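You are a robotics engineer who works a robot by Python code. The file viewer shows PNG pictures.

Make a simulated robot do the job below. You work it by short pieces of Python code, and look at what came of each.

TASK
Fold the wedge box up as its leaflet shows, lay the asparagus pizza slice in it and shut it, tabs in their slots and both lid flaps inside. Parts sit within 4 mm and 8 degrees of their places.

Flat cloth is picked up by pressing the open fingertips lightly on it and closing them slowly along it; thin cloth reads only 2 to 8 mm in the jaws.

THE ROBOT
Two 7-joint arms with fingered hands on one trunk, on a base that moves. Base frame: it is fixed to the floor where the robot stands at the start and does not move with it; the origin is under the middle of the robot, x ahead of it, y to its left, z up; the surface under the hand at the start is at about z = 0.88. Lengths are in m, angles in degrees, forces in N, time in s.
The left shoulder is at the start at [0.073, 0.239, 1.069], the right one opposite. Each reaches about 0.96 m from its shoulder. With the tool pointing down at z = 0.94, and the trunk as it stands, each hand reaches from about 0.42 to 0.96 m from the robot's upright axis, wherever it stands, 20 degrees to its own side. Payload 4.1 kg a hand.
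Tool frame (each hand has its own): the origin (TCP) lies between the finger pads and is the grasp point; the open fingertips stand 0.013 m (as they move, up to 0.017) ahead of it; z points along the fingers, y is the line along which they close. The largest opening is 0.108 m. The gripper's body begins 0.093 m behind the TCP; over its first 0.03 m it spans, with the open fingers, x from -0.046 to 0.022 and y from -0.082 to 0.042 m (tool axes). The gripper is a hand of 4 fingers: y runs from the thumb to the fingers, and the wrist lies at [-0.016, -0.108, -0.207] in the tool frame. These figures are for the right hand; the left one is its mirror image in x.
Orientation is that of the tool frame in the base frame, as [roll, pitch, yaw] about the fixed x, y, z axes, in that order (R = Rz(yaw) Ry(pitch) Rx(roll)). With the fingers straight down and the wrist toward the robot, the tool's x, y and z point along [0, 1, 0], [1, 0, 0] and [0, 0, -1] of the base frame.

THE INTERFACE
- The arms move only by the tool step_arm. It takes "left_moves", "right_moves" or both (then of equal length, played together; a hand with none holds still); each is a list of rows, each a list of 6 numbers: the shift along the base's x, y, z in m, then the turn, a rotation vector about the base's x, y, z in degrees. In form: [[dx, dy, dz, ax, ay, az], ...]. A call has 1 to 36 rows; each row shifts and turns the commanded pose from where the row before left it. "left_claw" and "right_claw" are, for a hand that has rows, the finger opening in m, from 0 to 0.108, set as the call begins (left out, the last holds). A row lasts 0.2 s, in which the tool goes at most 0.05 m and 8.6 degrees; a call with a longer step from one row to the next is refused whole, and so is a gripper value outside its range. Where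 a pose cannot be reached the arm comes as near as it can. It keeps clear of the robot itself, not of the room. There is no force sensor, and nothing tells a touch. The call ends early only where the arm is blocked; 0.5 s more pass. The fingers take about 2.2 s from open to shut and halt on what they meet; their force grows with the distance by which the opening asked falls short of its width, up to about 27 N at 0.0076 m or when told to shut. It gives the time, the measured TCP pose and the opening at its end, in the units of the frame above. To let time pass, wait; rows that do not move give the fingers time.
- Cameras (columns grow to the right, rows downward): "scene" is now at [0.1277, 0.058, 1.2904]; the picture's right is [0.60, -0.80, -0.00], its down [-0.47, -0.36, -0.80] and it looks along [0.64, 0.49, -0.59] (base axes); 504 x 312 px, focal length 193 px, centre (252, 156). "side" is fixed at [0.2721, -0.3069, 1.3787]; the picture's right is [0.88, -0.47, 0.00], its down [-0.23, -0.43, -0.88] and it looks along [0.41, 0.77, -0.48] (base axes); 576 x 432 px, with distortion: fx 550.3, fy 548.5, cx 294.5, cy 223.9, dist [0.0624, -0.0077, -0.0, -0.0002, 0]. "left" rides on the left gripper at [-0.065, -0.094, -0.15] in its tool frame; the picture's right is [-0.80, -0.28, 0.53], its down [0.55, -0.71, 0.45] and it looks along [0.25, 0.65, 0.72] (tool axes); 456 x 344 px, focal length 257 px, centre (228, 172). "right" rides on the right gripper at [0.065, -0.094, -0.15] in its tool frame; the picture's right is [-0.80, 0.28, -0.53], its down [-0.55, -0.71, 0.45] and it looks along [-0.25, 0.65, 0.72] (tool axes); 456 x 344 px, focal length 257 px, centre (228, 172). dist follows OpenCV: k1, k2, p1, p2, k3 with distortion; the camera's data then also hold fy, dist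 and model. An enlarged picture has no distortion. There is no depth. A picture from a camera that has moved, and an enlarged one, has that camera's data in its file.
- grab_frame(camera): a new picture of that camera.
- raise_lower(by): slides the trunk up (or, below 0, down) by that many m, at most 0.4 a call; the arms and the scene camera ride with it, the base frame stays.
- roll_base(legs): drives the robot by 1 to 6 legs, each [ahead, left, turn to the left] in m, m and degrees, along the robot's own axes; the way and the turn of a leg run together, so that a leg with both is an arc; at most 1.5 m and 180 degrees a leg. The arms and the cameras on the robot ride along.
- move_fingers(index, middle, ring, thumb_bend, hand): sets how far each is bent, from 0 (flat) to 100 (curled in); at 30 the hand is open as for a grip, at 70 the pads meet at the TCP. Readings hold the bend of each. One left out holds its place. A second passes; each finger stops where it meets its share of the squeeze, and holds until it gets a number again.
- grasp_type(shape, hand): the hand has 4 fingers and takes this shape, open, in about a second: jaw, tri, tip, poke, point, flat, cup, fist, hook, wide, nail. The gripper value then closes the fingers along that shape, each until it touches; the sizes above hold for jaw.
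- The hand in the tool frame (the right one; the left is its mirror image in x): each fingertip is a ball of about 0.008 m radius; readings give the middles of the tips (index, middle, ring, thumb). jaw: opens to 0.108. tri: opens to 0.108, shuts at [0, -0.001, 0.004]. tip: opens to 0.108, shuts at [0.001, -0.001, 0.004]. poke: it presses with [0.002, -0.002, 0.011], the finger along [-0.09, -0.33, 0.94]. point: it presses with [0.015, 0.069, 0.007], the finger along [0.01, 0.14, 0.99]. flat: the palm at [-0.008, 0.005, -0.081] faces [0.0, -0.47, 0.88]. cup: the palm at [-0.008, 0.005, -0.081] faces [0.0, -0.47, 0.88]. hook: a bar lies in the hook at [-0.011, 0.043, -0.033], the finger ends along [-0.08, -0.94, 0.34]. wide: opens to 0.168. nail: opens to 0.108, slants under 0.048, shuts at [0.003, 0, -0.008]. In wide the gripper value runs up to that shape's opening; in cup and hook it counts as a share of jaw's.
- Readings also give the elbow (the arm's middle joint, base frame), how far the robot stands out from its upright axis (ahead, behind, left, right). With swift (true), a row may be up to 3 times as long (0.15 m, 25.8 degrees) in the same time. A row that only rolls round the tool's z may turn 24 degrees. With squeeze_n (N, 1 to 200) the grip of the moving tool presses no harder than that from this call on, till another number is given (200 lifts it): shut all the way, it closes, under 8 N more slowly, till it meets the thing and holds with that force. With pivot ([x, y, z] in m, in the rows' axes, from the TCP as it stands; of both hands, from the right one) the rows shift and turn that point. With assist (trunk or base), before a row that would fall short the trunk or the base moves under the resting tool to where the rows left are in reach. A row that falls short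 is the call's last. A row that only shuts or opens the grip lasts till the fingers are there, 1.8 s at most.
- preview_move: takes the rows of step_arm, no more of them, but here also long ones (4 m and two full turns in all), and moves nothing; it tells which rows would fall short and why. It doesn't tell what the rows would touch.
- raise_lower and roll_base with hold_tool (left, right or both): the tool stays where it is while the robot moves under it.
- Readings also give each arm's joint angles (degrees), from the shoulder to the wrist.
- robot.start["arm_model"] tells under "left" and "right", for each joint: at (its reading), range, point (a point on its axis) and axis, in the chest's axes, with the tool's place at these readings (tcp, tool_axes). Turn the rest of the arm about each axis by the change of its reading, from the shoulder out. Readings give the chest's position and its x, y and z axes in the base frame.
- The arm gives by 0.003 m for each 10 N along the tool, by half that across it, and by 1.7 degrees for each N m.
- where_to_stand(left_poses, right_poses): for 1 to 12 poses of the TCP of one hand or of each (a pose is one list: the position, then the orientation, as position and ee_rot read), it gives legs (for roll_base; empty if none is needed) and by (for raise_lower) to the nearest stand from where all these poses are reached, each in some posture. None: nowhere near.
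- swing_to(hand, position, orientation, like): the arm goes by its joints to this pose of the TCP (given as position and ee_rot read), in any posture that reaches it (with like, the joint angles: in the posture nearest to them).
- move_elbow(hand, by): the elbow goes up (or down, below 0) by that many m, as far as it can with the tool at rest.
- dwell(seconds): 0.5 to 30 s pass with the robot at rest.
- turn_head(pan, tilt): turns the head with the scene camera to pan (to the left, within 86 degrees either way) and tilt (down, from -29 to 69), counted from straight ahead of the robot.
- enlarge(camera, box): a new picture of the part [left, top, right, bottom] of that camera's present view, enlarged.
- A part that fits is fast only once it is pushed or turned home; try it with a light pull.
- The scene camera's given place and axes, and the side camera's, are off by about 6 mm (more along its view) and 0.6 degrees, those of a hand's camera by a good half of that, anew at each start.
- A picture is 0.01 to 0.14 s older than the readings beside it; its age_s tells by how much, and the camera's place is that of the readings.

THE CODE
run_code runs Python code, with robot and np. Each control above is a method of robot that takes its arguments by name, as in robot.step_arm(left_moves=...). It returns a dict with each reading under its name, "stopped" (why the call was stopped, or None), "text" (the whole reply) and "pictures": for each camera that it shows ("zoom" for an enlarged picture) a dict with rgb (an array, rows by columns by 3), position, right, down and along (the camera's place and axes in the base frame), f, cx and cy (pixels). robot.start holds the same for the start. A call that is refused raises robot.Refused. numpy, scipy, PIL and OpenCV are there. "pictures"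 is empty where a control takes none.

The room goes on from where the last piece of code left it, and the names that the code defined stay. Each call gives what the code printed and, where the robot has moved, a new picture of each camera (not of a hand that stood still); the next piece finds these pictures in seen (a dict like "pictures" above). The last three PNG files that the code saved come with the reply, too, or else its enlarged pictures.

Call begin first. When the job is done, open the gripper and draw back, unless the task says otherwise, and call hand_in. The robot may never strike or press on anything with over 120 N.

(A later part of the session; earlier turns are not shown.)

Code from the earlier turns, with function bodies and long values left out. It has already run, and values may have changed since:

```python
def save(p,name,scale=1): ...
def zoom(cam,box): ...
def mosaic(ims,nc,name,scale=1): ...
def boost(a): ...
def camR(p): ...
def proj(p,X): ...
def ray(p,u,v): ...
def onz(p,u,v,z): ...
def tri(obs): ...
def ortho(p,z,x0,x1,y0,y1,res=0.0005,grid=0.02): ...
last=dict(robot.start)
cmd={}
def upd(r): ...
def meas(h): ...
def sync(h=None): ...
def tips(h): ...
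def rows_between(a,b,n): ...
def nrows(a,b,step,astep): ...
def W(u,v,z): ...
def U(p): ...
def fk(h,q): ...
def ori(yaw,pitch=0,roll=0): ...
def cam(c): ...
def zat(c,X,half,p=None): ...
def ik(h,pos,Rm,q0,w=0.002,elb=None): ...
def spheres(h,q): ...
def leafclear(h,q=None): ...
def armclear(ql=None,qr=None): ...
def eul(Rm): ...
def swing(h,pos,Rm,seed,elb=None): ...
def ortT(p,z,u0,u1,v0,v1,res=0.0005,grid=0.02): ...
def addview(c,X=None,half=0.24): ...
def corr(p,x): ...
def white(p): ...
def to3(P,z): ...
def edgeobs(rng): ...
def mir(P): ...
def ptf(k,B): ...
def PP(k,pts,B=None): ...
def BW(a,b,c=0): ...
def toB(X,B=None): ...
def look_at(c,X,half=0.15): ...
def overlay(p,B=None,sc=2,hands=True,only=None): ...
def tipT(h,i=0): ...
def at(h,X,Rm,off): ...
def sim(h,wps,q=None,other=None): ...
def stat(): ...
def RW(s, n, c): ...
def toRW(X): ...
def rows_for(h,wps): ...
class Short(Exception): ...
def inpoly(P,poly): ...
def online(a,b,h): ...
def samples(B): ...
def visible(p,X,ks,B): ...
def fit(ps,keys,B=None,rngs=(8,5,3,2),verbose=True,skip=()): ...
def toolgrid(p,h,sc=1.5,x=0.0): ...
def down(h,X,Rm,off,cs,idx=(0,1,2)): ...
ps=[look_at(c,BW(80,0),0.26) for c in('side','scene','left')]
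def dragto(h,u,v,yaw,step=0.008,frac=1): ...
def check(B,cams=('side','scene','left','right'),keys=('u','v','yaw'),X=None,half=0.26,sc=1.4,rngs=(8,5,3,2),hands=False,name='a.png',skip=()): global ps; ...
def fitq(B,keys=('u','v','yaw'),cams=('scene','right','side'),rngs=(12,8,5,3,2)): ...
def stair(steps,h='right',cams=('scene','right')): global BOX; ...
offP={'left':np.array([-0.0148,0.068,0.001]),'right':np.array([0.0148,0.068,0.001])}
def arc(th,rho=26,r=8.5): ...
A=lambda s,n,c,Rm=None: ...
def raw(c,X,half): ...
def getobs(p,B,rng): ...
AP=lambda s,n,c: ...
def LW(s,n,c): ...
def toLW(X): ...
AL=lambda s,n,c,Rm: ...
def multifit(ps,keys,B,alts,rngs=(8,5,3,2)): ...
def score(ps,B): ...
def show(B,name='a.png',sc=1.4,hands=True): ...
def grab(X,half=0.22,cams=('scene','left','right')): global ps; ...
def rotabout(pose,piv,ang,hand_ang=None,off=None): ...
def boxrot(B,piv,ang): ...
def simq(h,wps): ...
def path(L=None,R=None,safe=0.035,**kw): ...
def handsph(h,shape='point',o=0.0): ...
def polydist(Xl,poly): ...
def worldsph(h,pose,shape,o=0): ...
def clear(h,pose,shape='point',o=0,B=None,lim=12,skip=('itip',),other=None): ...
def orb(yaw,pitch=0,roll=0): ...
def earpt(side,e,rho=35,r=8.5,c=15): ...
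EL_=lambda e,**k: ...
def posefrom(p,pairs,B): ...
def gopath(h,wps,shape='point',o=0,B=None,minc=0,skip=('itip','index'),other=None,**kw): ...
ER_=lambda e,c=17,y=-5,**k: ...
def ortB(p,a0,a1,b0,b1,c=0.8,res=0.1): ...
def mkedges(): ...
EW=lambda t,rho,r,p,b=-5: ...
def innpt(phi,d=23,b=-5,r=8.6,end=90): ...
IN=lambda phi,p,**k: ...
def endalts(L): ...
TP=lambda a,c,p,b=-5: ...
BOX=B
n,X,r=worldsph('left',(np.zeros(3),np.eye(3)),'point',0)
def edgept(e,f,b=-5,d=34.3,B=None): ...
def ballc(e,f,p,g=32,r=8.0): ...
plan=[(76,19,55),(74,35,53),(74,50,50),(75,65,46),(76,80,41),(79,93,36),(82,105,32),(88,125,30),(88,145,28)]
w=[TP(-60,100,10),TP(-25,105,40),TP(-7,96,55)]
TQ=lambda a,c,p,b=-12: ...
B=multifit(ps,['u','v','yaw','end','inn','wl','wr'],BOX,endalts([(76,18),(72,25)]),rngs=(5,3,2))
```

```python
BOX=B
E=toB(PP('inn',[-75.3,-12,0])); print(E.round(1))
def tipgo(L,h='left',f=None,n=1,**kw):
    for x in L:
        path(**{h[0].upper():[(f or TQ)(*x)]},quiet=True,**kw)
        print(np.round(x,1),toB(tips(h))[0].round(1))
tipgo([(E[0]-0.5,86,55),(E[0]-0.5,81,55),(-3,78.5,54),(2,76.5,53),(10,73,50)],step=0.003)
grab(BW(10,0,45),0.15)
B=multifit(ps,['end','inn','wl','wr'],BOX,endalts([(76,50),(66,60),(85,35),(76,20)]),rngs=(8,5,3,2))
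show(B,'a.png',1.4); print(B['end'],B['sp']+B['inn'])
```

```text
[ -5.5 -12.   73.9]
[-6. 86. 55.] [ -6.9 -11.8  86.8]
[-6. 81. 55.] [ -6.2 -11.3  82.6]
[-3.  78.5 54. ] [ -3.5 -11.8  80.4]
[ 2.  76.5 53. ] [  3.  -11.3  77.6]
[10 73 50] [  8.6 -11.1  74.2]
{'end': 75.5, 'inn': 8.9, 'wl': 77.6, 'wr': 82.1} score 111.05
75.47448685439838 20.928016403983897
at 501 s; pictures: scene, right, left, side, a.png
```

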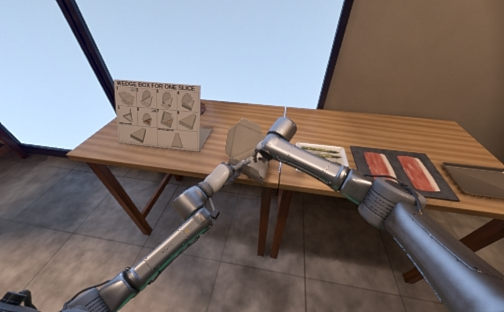

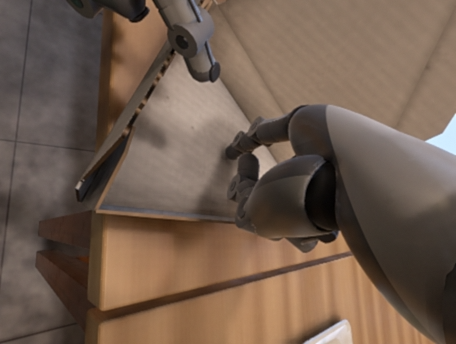

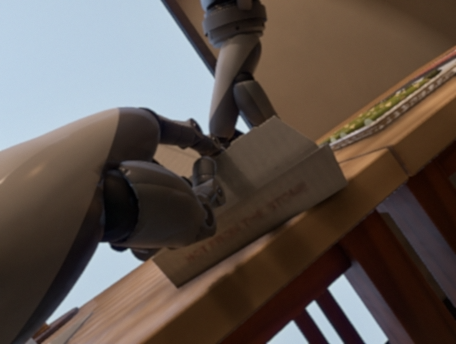

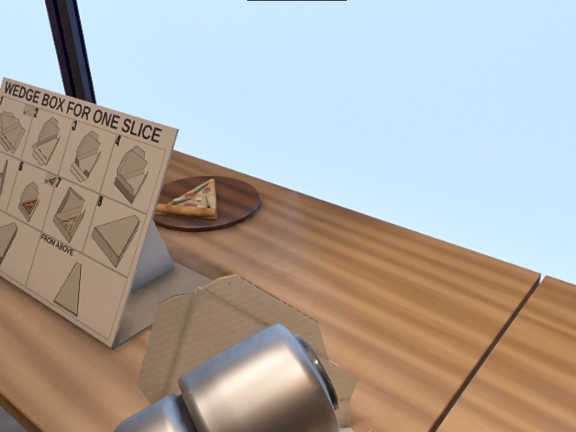

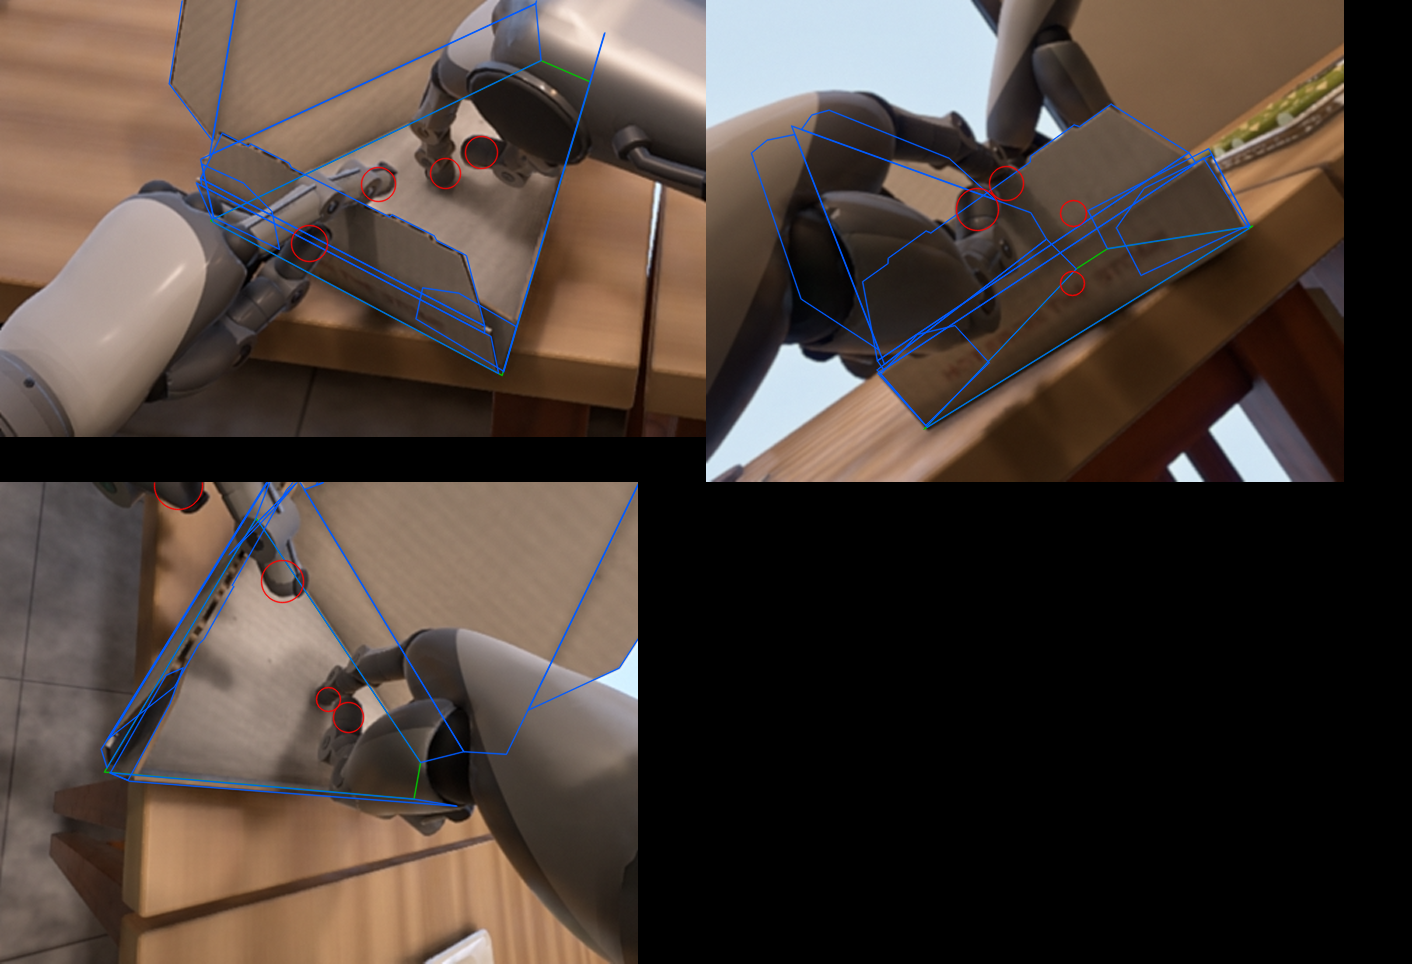

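```python
tipgo([(8,80,53),(-6.5,86,57),(-6.5,80,57),(-6,77,57),(-4.5,75,57)],step=0.003)
grab(BW(10,0,45),0.15)
B=multifit(ps,['end','inn'],BOX,endalts([(72,40),(66,50),(85,35),(76,20),(60,40)]),rngs=(8,5,3,2))
show(B,'a.png',1.4); print(B['end'],B['sp']+B['inn'],toB(PP('inn',[-75.3,-12,0],B)).round(1))
```

```text
[ 8 80 53] [  7.3 -12.5  81.1]
[-6.5 86.  57. ] [ -7.4 -13.1  87.6]
[-6.5 80.  57. ] [ -7.  -11.6  81.2]
[-6 77 57] [ -6.7 -13.1  78.7]
[-4.5 75.  57. ] [ -5.9 -12.5  78.5]
{'end': 76.0, 'inn': -4.3} score 117.14
76.03071632286769 19.69347882244115 [ -4.4 -12.   74. ]
at 507 s; pictures: scene, left, side, a.png
```

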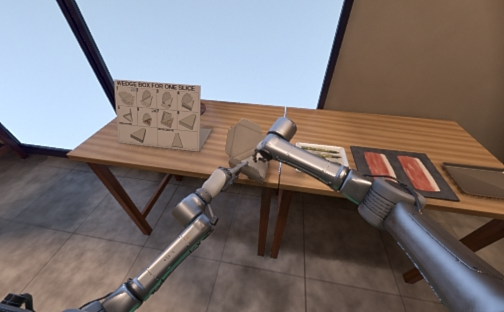

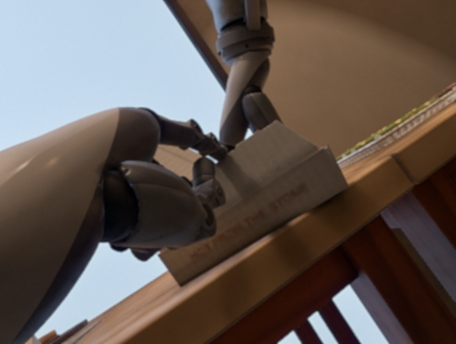

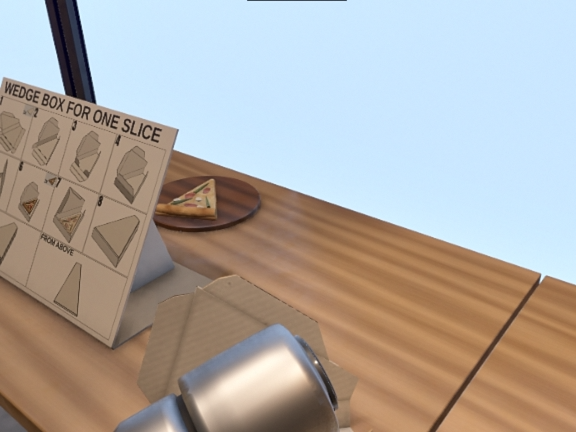

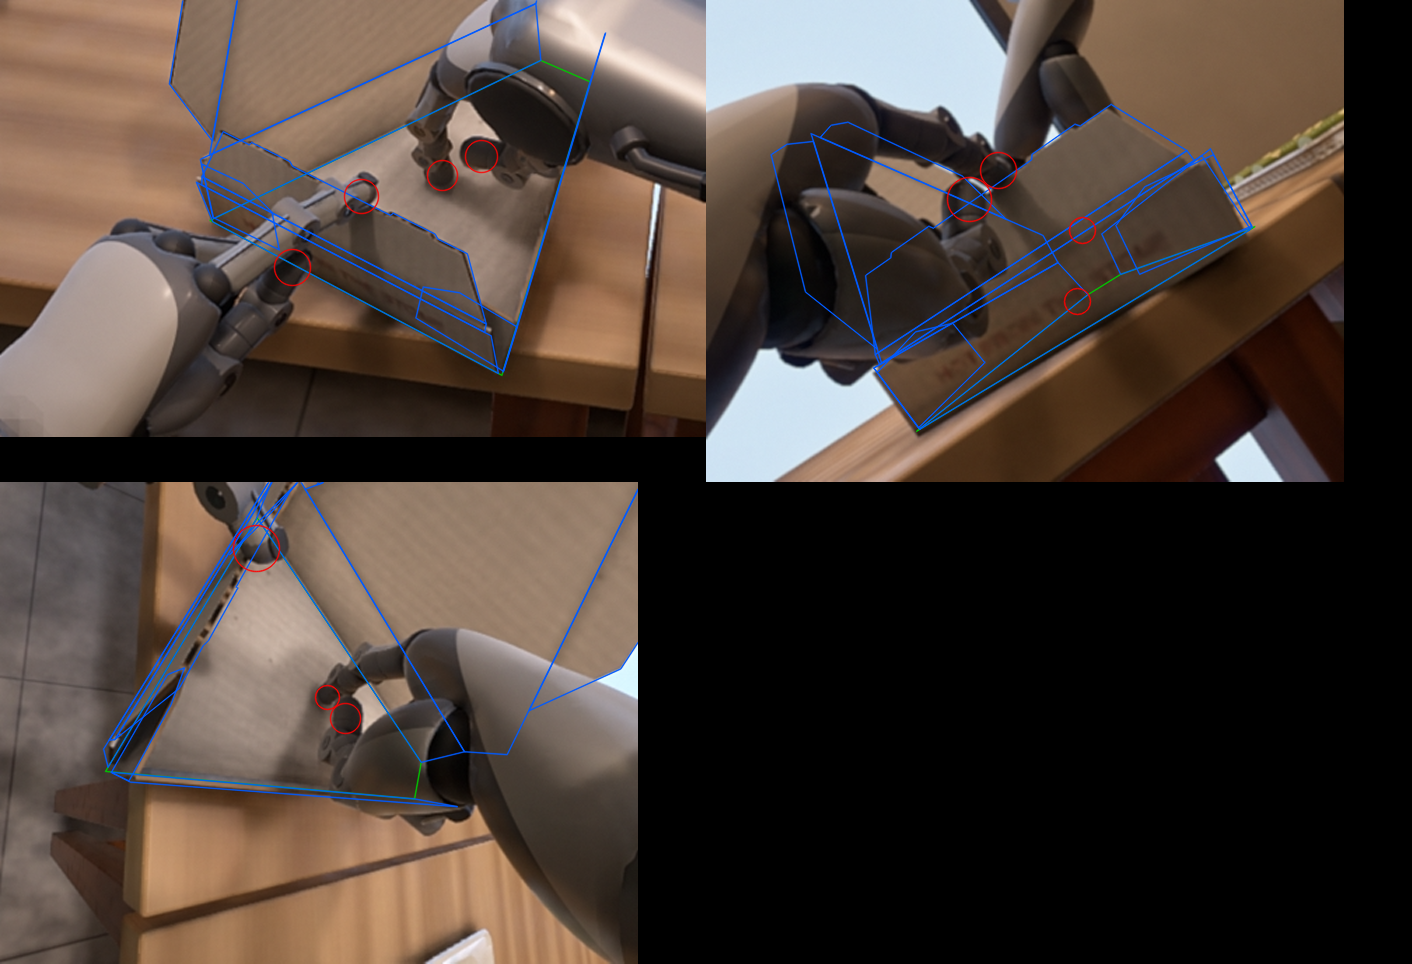

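```python
tipgo([(-2,73,56),(2,71,54),(6,69.5,52),(10,67.5,50)],step=0.003)
grab(BW(10,0,45),0.15)
B=multifit(ps,['end','inn'],BOX,endalts([(72,50),(66,60),(85,35),(76,20),(90,30)]),rngs=(8,5,3,2))
show(B,'a.png',1.4); print(B['end'],B['sp']+B['inn'],toB(PP('inn',[-75.3,-12,0],B)).round(1))
```

```text
[-2 73 56] [ -2.2 -11.   78.5]
[ 2 71 54] [  2.4 -12.6  78.1]
[ 6.  69.5 52. ] [  4.3 -10.6  76.1]
[10.  67.5 50. ] [  9.7 -11.8  75.4]
{'end': 67.7, 'inn': 18.6} score 108.92
67.71239827214863 30.56109663112107 [ -9.6 -12.   72.2]
at 510 s; pictures: scene, right, left, side, a.png
```

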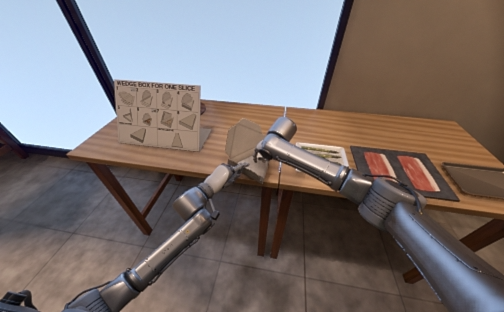

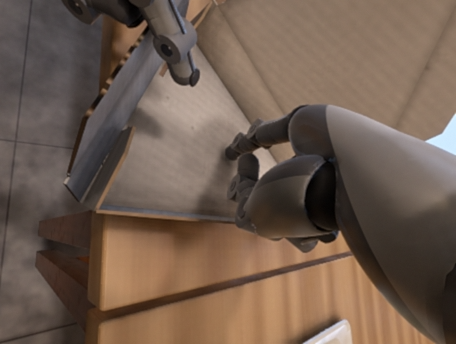

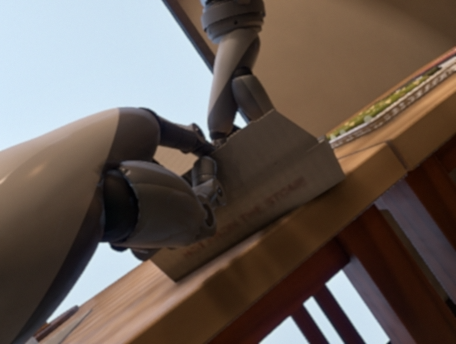

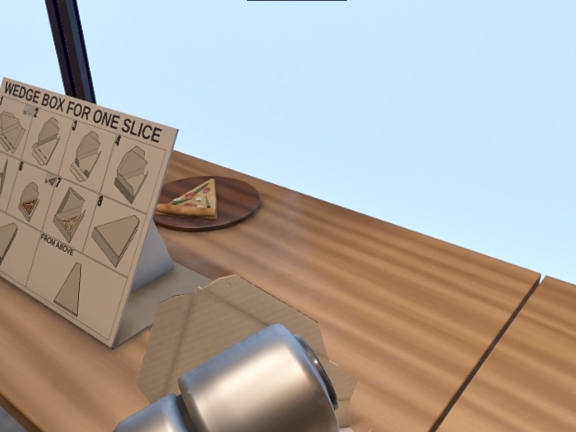

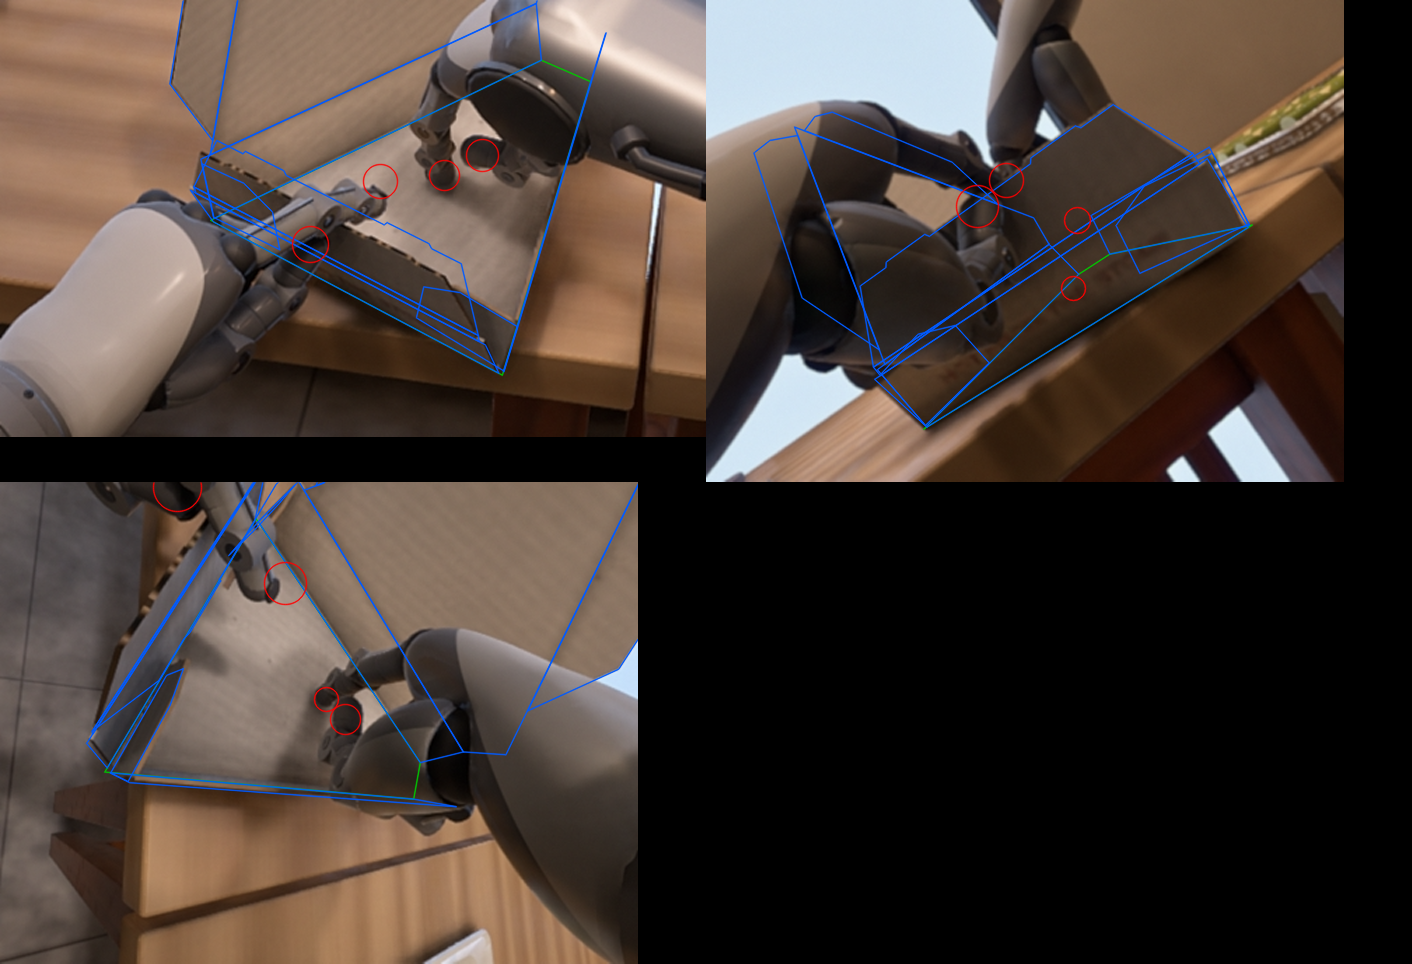

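```python
gopath('left',[TQ(5,92,52),TQ(-20,115,35),TQ(-50,125,5)],B=dict(BOX,end=67,sp=8,inn=8),skip=('itip','index','thumb'))
grab(BW(10,0,45),0.15)
B=multifit(ps,['u','v','yaw','end','inn','wl','wr'],BOX,endalts([(72,20),(66,20),(76,20),(60,20)]),rngs=(5,3,2))
show(B,'a.png',1.2); print(B['end'],B['sp']+B['inn'],toB(PP('inn',[-75.3,-12,0],B)).round(1))
BOX=B
def pinchpose(e,f,p,b=-10,d=24.3,yaw=0): 
    return at('left',PP('inn',[-41-d,b,0],dict(BOX,end=e,sp=f/2,inn=f/2)),orb(yaw,p),[0,0,0.003])
kn=[(72,20,5),(64,36,-3),(55,53,-10),(45,71,-16),(35,89,-22),(25,107,-27),(15,125,-32),(5,142,-36)]
for e,f,p in kn:
    Bq=dict(BOX,end=e,sp=f/2,inn=f/2); w=pinchpose(e,f,p)
    print(e,f,p,'lag',e+f-90+p,toB(w[0]).round(0),edgept(e,f,d=36.3).round(0),clear('left',w,'jaw',0.0,Bq,skip=(),other=('right',cmd['right'],'point')))
q=sim('left',[pinchpose(*k) for k in kn])
```

```text
closest {}
left at [0.2121 0.044  1.0042] err mm [1.5 0.1 1.9] deg [ 0.2 -0.1  0.1] open 0.0 elbow [-0.1978, 0.2365, 1.1033]
{'u': 0.3151, 'v': -0.096, 'yaw': -24.4, 'end': 67.4, 'inn': 0.0, 'wl': 78.5, 'wr': 82.1} score 166.99
67.42228499426946 12.026741909845452 [-20.3 -11.5  71.9]
72 20 5 lag 7 [-11. -10.  66.] [-11.  -5.  75.] {'inn': ('rtip', -2), 'hand': ('mid', 'palm', 22)}
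64 36 -3 lag 7 [-12. -10.  64.] [-10.  -5.  73.] {'inn': ('rtip', -2), 'hand': ('mid', 'palm', 18)}
55 53 -10 lag 8 [-13. -10.  60.] [-10.  -5.  69.] {'inn': ('rtip', -2), 'hand': ('index', 'palm', 12)}
45 71 -16 lag 10 [-15. -10.  55.] [-10.  -5.  63.] {'inn': ('rtip', -2), 'hand': ('index', 'palm', 3)}
35 89 -22 lag 12 [-16. -10.  48.] [-10.  -5.  56.] {'inn': ('rtip', -2), 'hand': ('index', 'palm', -7)}
25 107 -27 lag 15 [-16. -10.  41.] [-9. -5. 47.] {'inn': ('rtip', -2), 'hand': ('index', 'palm', -13)}
15 125 -32 lag 18 [-16. -10.  32.] [-8. -5. 38.] {'inn': ('rtip', -3), 'hand': ('palm', 'palm', -19)}
5 142 -36 lag 21 [-15. -10.  24.] [-7. -5. 28.] {'floor': ('mtip', 9), 'end': ('mtip', 7), 'inn': ('rtip', -3), 'table': ('itip', 10), 'hand': ('palm', 'palm', -18)}
sim left [ 57.  30. -53.  82.  62. -95.  30.] err 0.0 leaf 0.242 arms -0.023
at 512 s; pictures: scene, right, left, side, a.png
```

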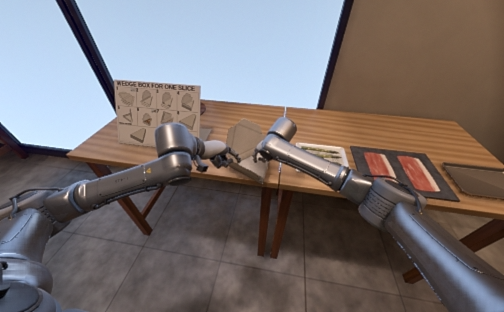

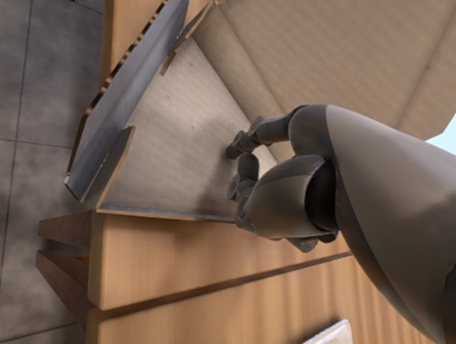

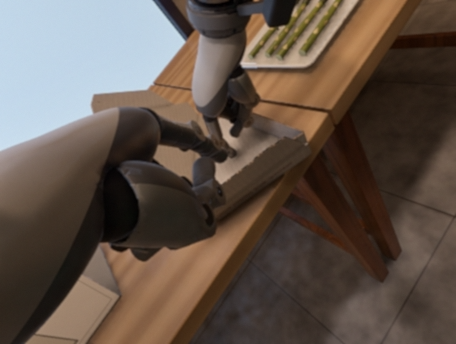

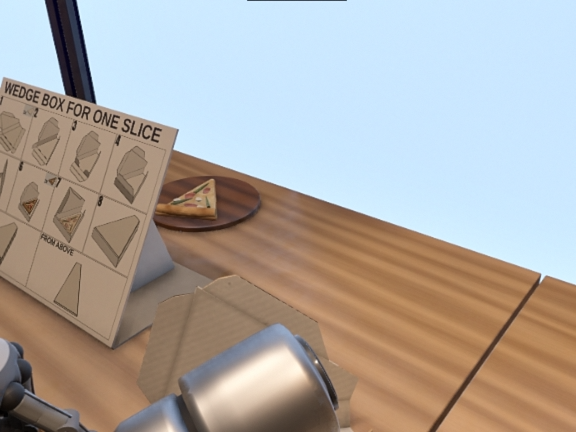

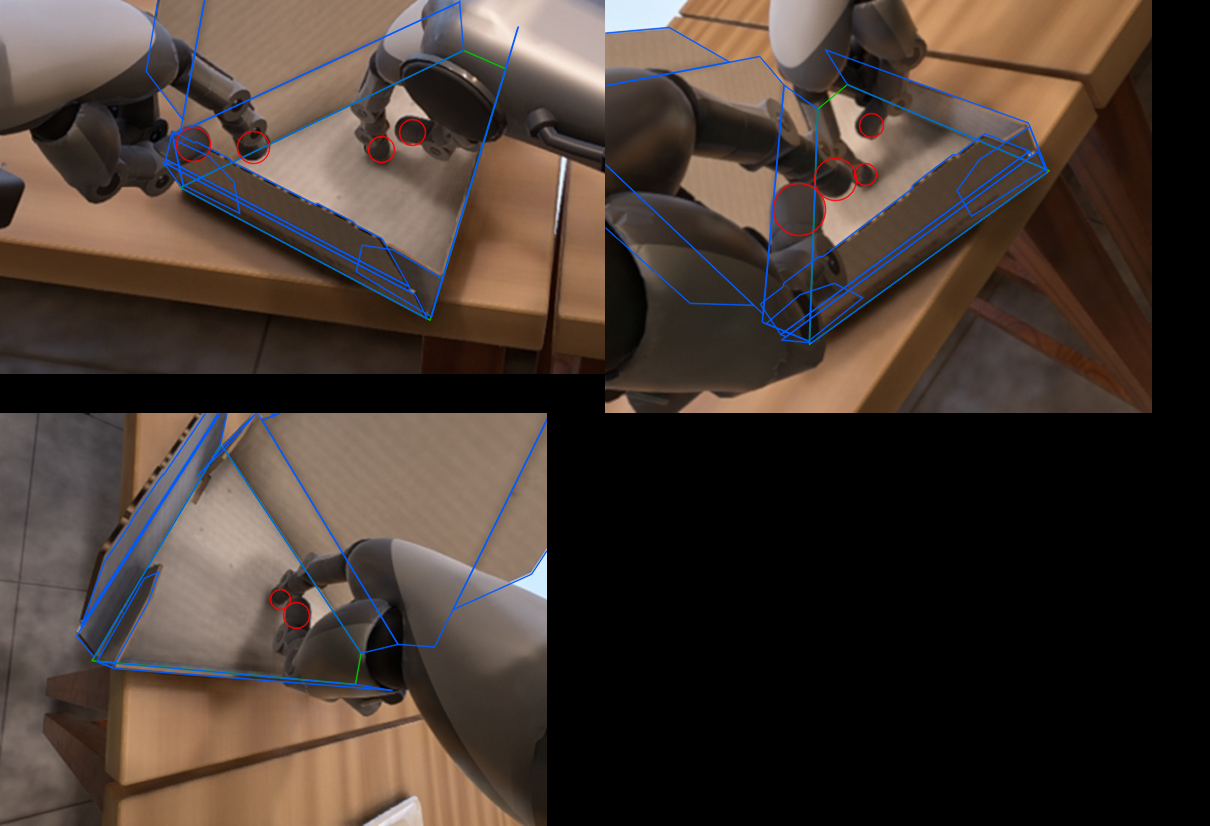

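```python
B=multifit(ps,['end','inn'],BOX,endalts([(67,0),(62,5),(67,5),(60,10),(70,-5)]),rngs=(5,3,2)); print(B['end'],B['sp']+B['inn'],toB(PP('inn',[-75.3,-12,0],B)).round(1))
show(B,'a.png',1.2)
Lw=[pinchpose(*k,b=-8) for k in kn[4:]]
res=[]
for a in (120,135,150,165):
  for b in (-4,4,10):
    for yaw in (70,85,100,115):
      for p in (-20,-12,-4):
        for ro in (-14,-25,-35):
            w=at('right',BW(a,b,7),orb(yaw,p,ro),offP['right'])
            c=clear('right',w,'point',0,BOX,lim=40,other=None); c.pop('floor',0); c.pop('table',0)
            m=min([v[-1] for v in c.values()]+[40])
            if m<4: continue
            hd=min(clear('right',w,'point',0,BOX,lim=60,other=('left',l,'jaw',0)).get('hand',(75,))[-1] for l in Lw[-2:])
            res.append((min(m*2.5,hd),a,b,yaw,p,ro,m,hd))
res.sort(reverse=True)
for r_ in res[:15]: print(r_)
print(last['right_joint angles'],last['right_elbow'])
```

```text
{'end': 66.6, 'inn': 12.4} score 164.8
66.58648632300668 15.351583958500703 [-20.9 -12.   71.7]
(33, 135, 10, 100, -20, -14, 14, 33)
(30.0, 150, 10, 100, -20, -14, 12, 47)
(30.0, 135, 10, 115, -20, -14, 12, 35)
(30.0, 135, 4, 100, -20, -14, 12, 33)
(29, 150, 10, 100, -20, -25, 12, 29)
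(27.5, 135, 4, 115, -20, -14, 11, 35)
(25.0, 165, 10, 100, -20, -14, 10, 62)
(25.0, 165, 10, 85, -20, -14, 10, 28)
(25.0, 150, 10, 115, -20, -25, 10, 34)
(25.0, 150, 4, 100, -20, -14, 10, 47)
(22.5, 165, 10, 115, -20, -14, 9, 65)
(22.5, 165, 10, 115, -20, -25, 9, 48)
(22.5, 165, 10, 100, -20, -25, 9, 43)
(22.5, 165, 4, 85, -20, -14, 9, 29)
(22.5, 150, 4, 115, -20, -14, 9, 50)
[62.2, 16.1, -61.3, 75.9, 44.8, -68.1, 6.9] [0.263, -0.4174, 1.1125]
at 512 s; pictures: a.png
```

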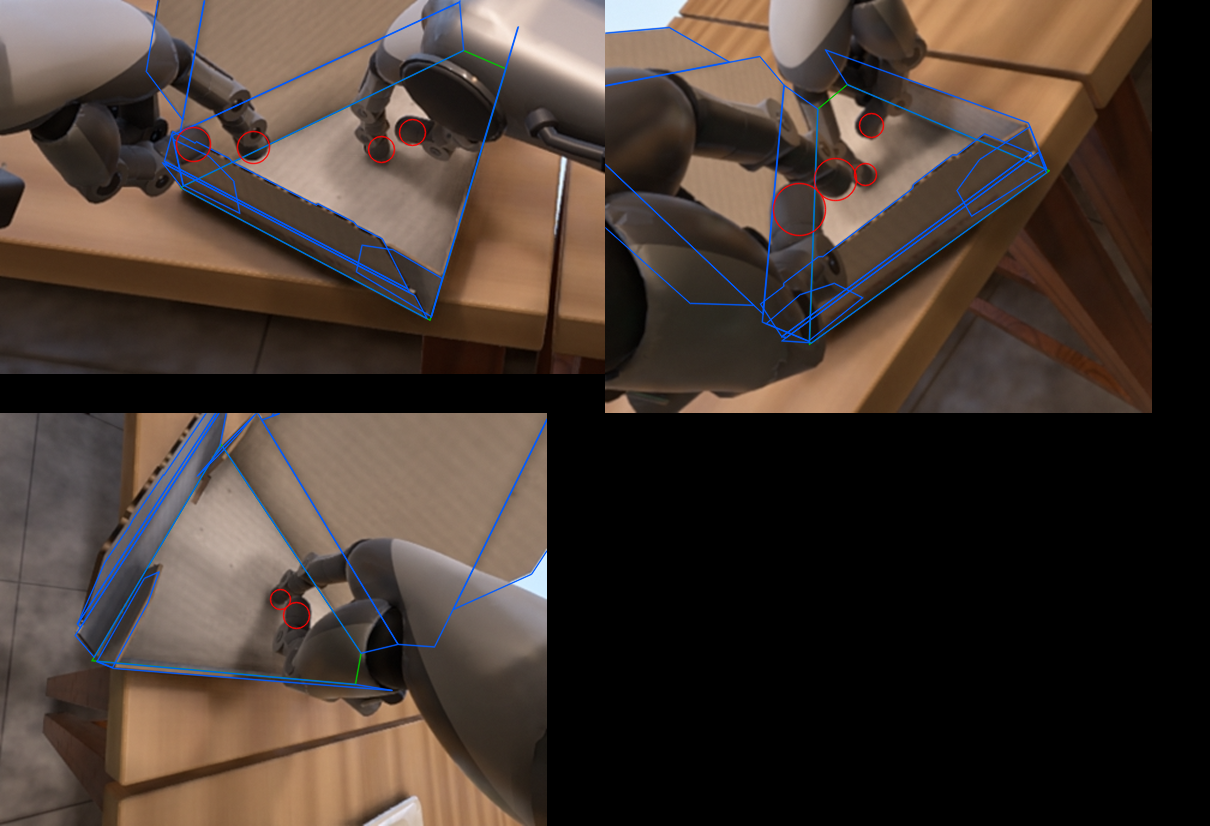

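```python
BOX=B
ql=sim('left',[pinchpose(*k,b=-8) for k in kn])
for (a,b,yaw,p,ro) in [(140,8,100,-20,-14),(140,8,100,-20,-6),(150,8,100,-20,-10),(140,8,90,-20,-5),(150,8,90,-20,-8),(140,6,90,-18,0)]:
    w=at('right',BW(a,b,7),orb(yaw,p,ro),offP['right'])
    print((a,b,yaw,p,ro),clear('right',w,'point',0,BOX,lim=30,other=('left',Lw[-1],'jaw',0)))
    sim('right',[w],other=ql)
Xe=fk('left',ql)[2]; print(U(Xe[3]),U(Xe[5]))
```

```text
sim left [ 57.  30. -53.  82.  63. -95.  29.] err 0.0 leaf 0.24 arms -0.021
(140, 8, 100, -20, -14) {'floor': ('index', 16), 'wl': ('index', 21), 'wr': ('thumb', 13), 'lid': ('ring', 21), 'fs': ('ring', 18), 'table': ('index', 18), 'hand': ('palm', 'palm', 38)}
sim right [ 76.   5. -60.  37.  67. -65. -39.] err 0.0 leaf 0.275 arms -0.005
(140, 8, 100, -20, -6) {'floor': ('index', 16), 'wl': ('index', 20), 'wr': ('thumb', 12), 'lid': ('ring', 18), 'fs': ('ring', 14), 'table': ('index', 18)}
sim right [ 83.   1. -71.  21.  90. -63. -46.] err 1.0 leaf 0.276 arms -0.006
(150, 8, 100, -20, -10) {'floor': ('index', 16), 'wl': ('index', 17), 'wr': ('thumb', 11), 'lid': ('ring', 19), 'fs': ('ring', 15), 'table': ('index', 18)}
sim right [ 83.   1. -73.  21.  89. -60. -47.] err 0.68 leaf 0.277 arms -0.004
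(140, 8, 90, -20, -5) {'floor': ('index', 16), 'wl': ('index', 19), 'wr': ('thumb', 13), 'lid': ('index', 21), 'fs': ('ring', 21), 'table': ('index', 18), 'hand': ('cam', 'cam', 35)}
sim right [ 83.   0. -72.  21.  88. -63. -34.] err 0.27 leaf 0.278 arms -0.016
(150, 8, 90, -20, -8) {'floor': ('index', 16), 'wl': ('index', 16), 'wr': ('thumb', 12), 'lid': ('index', 18), 'fs': ('ring', 22), 'table': ('index', 18), 'hand': ('cam', 'cam', 38)}
sim right [ 83.   0. -74.  21.  87. -61. -35.] err 0.22 leaf 0.279 arms -0.013
(140, 6, 90, -18, 0) {'floor': ('index', 16), 'wl': ('index', 21), 'wr': ('thumb', 9), 'lid': ('index', 23), 'fs': ('mid', 26), 'table': ('index', 18)}
sim right [ 82.   2. -68.  21.  90. -64. -35.] err 0.7 leaf 0.282 arms -0.01
[0.0657 0.1145 1.1186] [ 0.336  -0.0964  1.137 ]
at 512 s; pictures: none, as the robot has not moved
```

```python
res=[]
for s in (105,120,135):
  for n in (13,16,19,22):
    for yaw in (95,109):
      for p in (-12,-6,0,6):
        for ro in (-10,0):
            w=at('right',RW(s,-n,7),orb(yaw,p,ro),offP['right'])
            c=clear('right',w,'point',0,BOX,lim=40,other=None,skip=()); c.pop('floor',0); c.pop('table',0)
            m=min([v[-1] for v in c.values()]+[40])
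            if m<4: continue
            hd=clear('right',w,'point',0,BOX,lim=60,other=('left',Lw[-1],'jaw',0)).get('hand',(75,))[-1]
            q,e=ik('right',w[0],w[1],np.array(last['right_joint angles'],float))
            ac=armclear(ql=ql,qr=q)*1000
            res.append((round(min(m*5,hd,ac),1),s,n,yaw,p,ro,m,hd,round(ac),round(e,2),q.round(0).tolist()))
res.sort(reverse=True)
for r_ in res[:12]: print(r_)
```

```text
(25, 135, 19, 109, 6, 0, 5, 54, 68, np.float64(0.05), [72.0, 7.0, -35.0, 23.0, 87.0, -68.0, -73.0])
(25, 135, 19, 109, 6, -10, 5, 48, 59, np.float64(0.0), [59.0, 16.0, -41.0, 55.0, 78.0, -60.0, -57.0])
(25, 135, 19, 95, 6, 0, 5, 52, 63, np.float64(0.0), [57.0, 18.0, -43.0, 60.0, 75.0, -59.0, -37.0])
(25, 135, 16, 109, 0, 0, 5, 53, 63, np.float64(0.02), [72.0, 7.0, -39.0, 26.0, 83.0, -69.0, -67.0])
(25, 135, 16, 109, 0, -10, 5, 46, 54, np.float64(0.0), [62.0, 16.0, -45.0, 56.0, 75.0, -62.0, -53.0])
(25, 135, 16, 95, 0, 0, 5, 51, 59, np.float64(0.0), [61.0, 17.0, -45.0, 59.0, 73.0, -62.0, -33.0])
(25, 135, 13, 109, -6, 0, 5, 52, 58, np.float64(0.05), [76.0, 6.0, -46.0, 23.0, 85.0, -70.0, -64.0])
(25, 135, 13, 109, -6, -10, 5, 44, 48, np.float64(0.0), [65.0, 16.0, -49.0, 55.0, 73.0, -65.0, -49.0])
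(25, 135, 13, 95, 0, -10, 5, 45, 51, np.float64(0.0), [58.0, 22.0, -53.0, 71.0, 64.0, -55.0, -25.0])
(25, 135, 13, 95, -6, 0, 5, 50, 55, np.float64(0.0), [64.0, 16.0, -48.0, 56.0, 71.0, -66.0, -31.0])
(25, 120, 19, 109, 6, 0, 5, 44, 60, np.float64(0.0), [64.0, 12.0, -36.0, 42.0, 82.0, -69.0, -62.0])
(25, 120, 19, 109, 6, -10, 5, 39, 52, np.float64(0.0), [57.0, 18.0, -43.0, 62.0, 77.0, -59.0, -53.0])
at 512 s; pictures: none, as the robot has not moved
```

```python
Rr=orb(97,-1,-4); Xr=RW(120,-16,0)
up=lambda h,dz:(cmd[h][0]+[0,0,dz],cmd[h][1])
gopath('right',[up('right',0.045),at('right',Xr+[0,0,0.05],Rr,offP['right']),at('right',Xr+[0,0,0.014],Rr,offP['right'])],B=BOX,skip=('itip',))
down('right',Xr,Rr,offP['right'],[8,5,2],idx=(0,))
print(toRW(tips('right')).round(1))
# left: jaw
gopath('left',[(BW(-30,-8,140),orb(0,8))],B=BOX)
upd(robot.grasp_type(shape='jaw',hand='left'))
path(L=[(BW(-25,-8,120),orb(0,8))],lclaw=0.035)
grab(BW(0,0,45),0.15)
B=multifit(ps,['u','v','yaw','end','inn','wl','wr'],BOX,endalts([(67,5),(62,15),(67,15),(70,-5)]),rngs=(5,3,2))
show(B,'a.png',1.3); print(B['end'],B['sp']+B['inn'],toB(PP('inn',[-75.3,-12,0],B)).round(1)); print(toB(tips('left')).round(1))
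```

```text
closest {'wr': ('thumb', 7)}
right at [ 0.4597 -0.0671  0.8981] err mm [ 2.   0.5 -1.3] deg [-0.   0.2 -0.2] open 0.1038 elbow [0.2765, -0.4614, 1.1169]
8 [7.6] [ 0.7 -0.2 -1.6]
5 [5.5] [ 0.8  1.1 -0.8]
2 [6.0] [ 0.9 -0.1  2. ]
Traceback (most recent call last):
  File "code88", line 5, in <module>
    print(toRW(tips('right')).round(1))
          ~~~~^^^^^^^^^^^^^^^
  File "code18", line 6, in toRW
    b=toB(X); d=b[:2]-[2,-86.7]; return np.array([d@[0.9437,0.3308],d@[0.3308,-0.9437],b[2]]).round(1)
                ~~~~~^~~~~~~~~~
ValueError: operands could not be broadcast together with shapes (2,3) (2,)
at 516 s; pictures: scene, right, side
```

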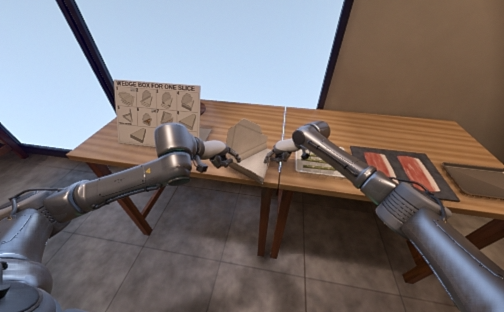

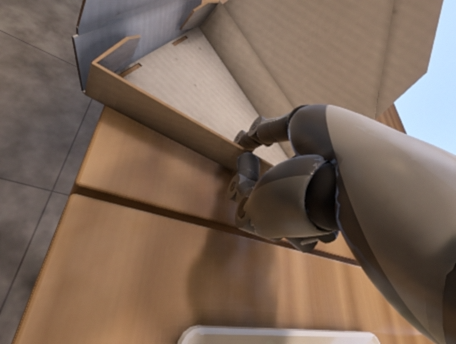

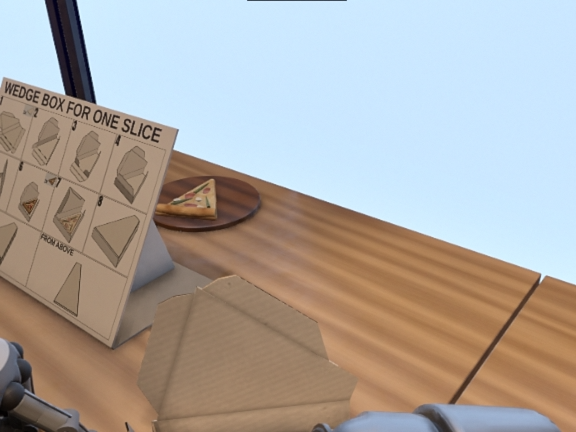

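```python
gopath('left',[(BW(-30,-8,140),orb(0,8))],B=BOX)
upd(robot.grasp_type(shape='jaw',hand='left'))
path(L=[(BW(-25,-8,110),orb(0,8))],lclaw=0.035)
grab(BW(0,0,45),0.15)
B=multifit(ps,['u','v','yaw','end','inn','wl','wr'],BOX,endalts([(67,5),(62,15),(67,15),(70,-5)]),rngs=(5,3,2))
show(B,'a.png',1.3); print(B['end'],B['sp']+B['inn'],toB(PP('inn',[-75.3,-12,0],B)).round(1)); print(toB(tips('left')).round(1))
```

```text
closest {}
left at [0.2988 0.0291 1.0234] err mm [1.3 2.6 1.2] deg [ 0.2  0.2 -0.3] open 0.0 elbow [-0.1139, 0.2072, 1.0905]
left at [0.3019 0.0287 0.9929] err mm [-0.6  2.3  0.7] deg [ 0.2  0.2 -0.3] open 0.0596 elbow [-0.12, 0.2007, 1.0778]
{'u': 0.3146, 'v': -0.096, 'yaw': -23.9, 'end': 68.2, 'inn': 1.6, 'wl': 78.5, 'wr': 82.4} score 197.24
68.1554497249025 10.611235324624946 [-21.5 -12.4  71.9]
[[ 14.7 -13.8 110.9]
 [  7.7   4.4 110.8]
 [  6.   21.6 114.8]
 [-60.8  -2.3 102.9]]
at 520 s; pictures: scene, right, left, side, a.png
```

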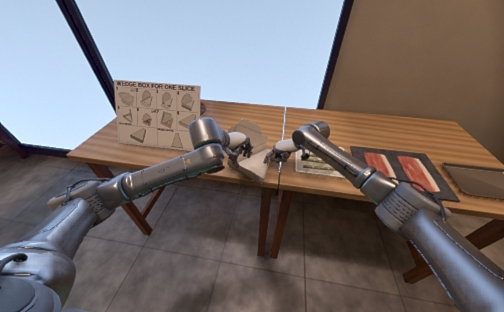

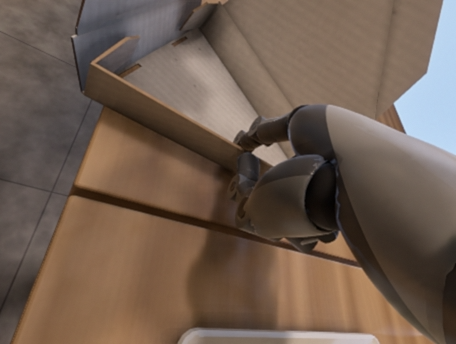

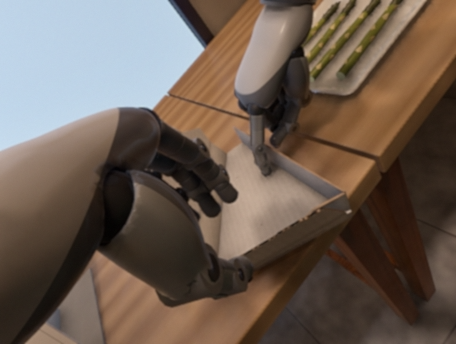

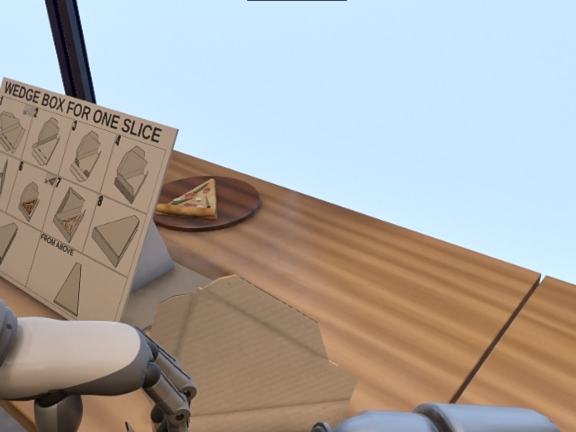

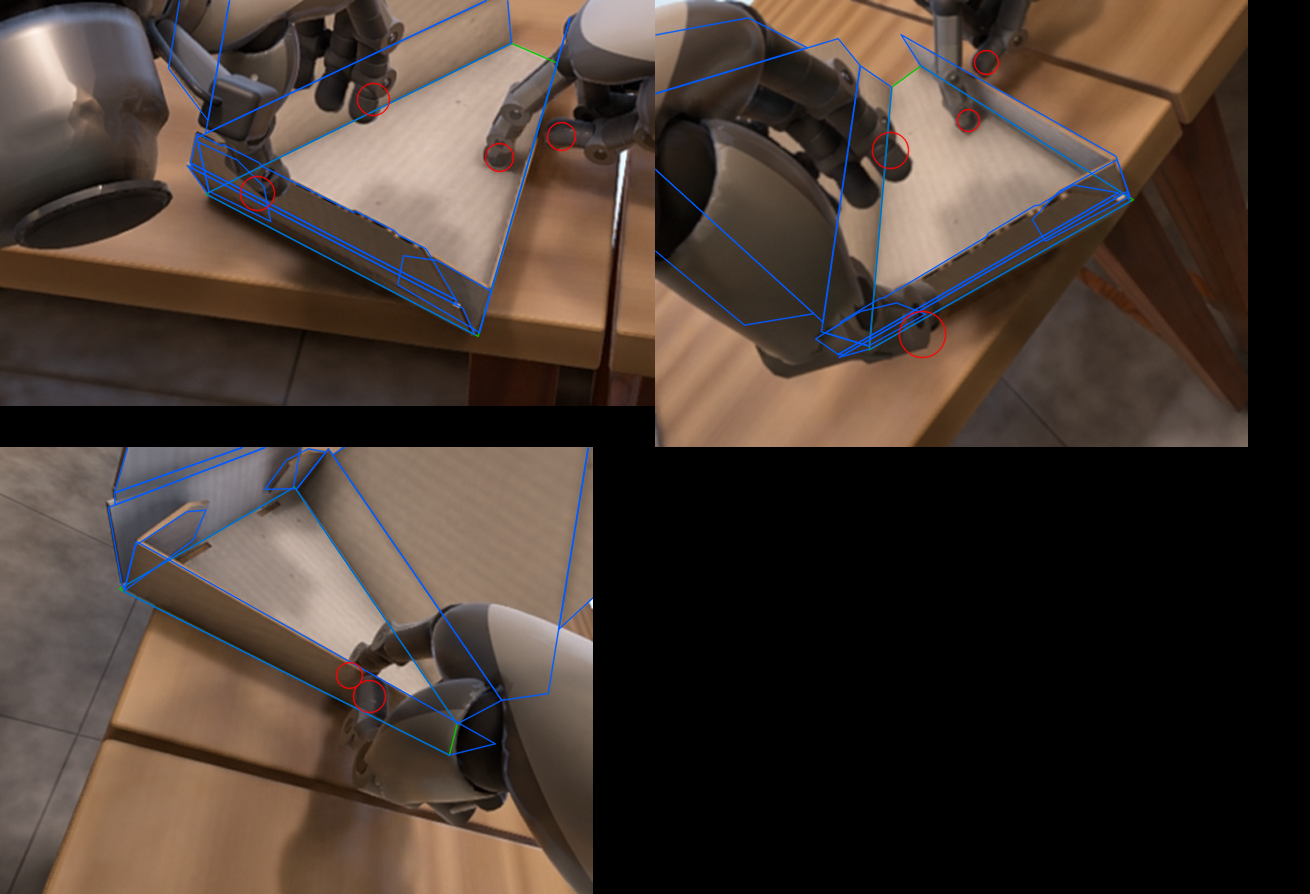

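```python
BOX=B
pp=lambda e,f,p: pinchpose(e,f,p,b=-9,d=23)
w0=pp(68,10.6,11)
gopath('left',[(w0[0]-w0[1][:,2]*0.03,w0[1]),w0],shape='jaw',o=0.035,B=BOX,skip=())
path(L=[w0],lclaw=0.0,squeeze_n=10); upd(robot.dwell(seconds=0.8))
print(last['left_opening'],toB(tips('left')).round(1))
for k in [(67,22,5),(63,37,-3),(55,54,-11),(45,72,-18)]:
    path(L=[pp(*k)],step=0.004,astep=3,quiet=True); print(k,toB(pp(*k)[0]).round(1),last['left_opening'],toB(tips('left'))[[0,1,3]].round(1).tolist())
grab(BW(-10,0,35),0.15)
B=multifit(ps,['u','v','yaw','end','inn'],BOX,endalts([(45,72),(50,55),(40,70)]),rngs=(5,3,2))
show(B,'a.png',1.3); print(B['end'],B['sp']+B['inn'])
```

```text
closest {}
left at [0.309  0.0251 0.9465] err mm [2.  0.2 0.6] deg [ 0.1  0.1 -0.3] open 0.0352 elbow [-0.1378, 0.1847, 1.0455]
left at [0.3093 0.0252 0.9466] err mm [2.3 0.3 0.7] deg [ 0.2 -0.  -0.5] open 0.0001 elbow [-0.1381, 0.1864, 1.0464]
0.0001 [[-14.  -17.3  61.2]
 [-14.6   1.   61.5]
 [-14.5  19.   64.4]
 [-28.4  -9.2  59.5]]
(67, 22, 5) [-15.8  -9.   64. ] 0.0001 [[-10.9, -16.7, 61.9], [-10.2, 2.1, 61.8], [-25.4, -8.6, 61.7]]
(63, 37, -3) [-12.9  -9.   62.7] 0.0001 [[-8.5, -16.8, 61.4], [-7.9, 1.2, 61.9], [-22.9, -8.7, 63.2]]
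(55, 54, -11) [-13.3  -9.   59.1] 0.0001 [[-11.2, -16.1, 59.0], [-9.5, 1.2, 58.6], [-25.1, -8.3, 61.1]]
(45, 72, -18) [-14.9  -9.   53.7] 0.0001 [[-14.0, -16.4, 55.9], [-12.4, 0.9, 55.3], [-27.6, -8.7, 59.6]]
{'u': 0.314, 'v': -0.0956, 'yaw': -24.0, 'end': 54.8, 'inn': -6.4} score 191.27
54.75403386673658 35.59080655418156
at 529 s; pictures: scene, left, side, a.png
```

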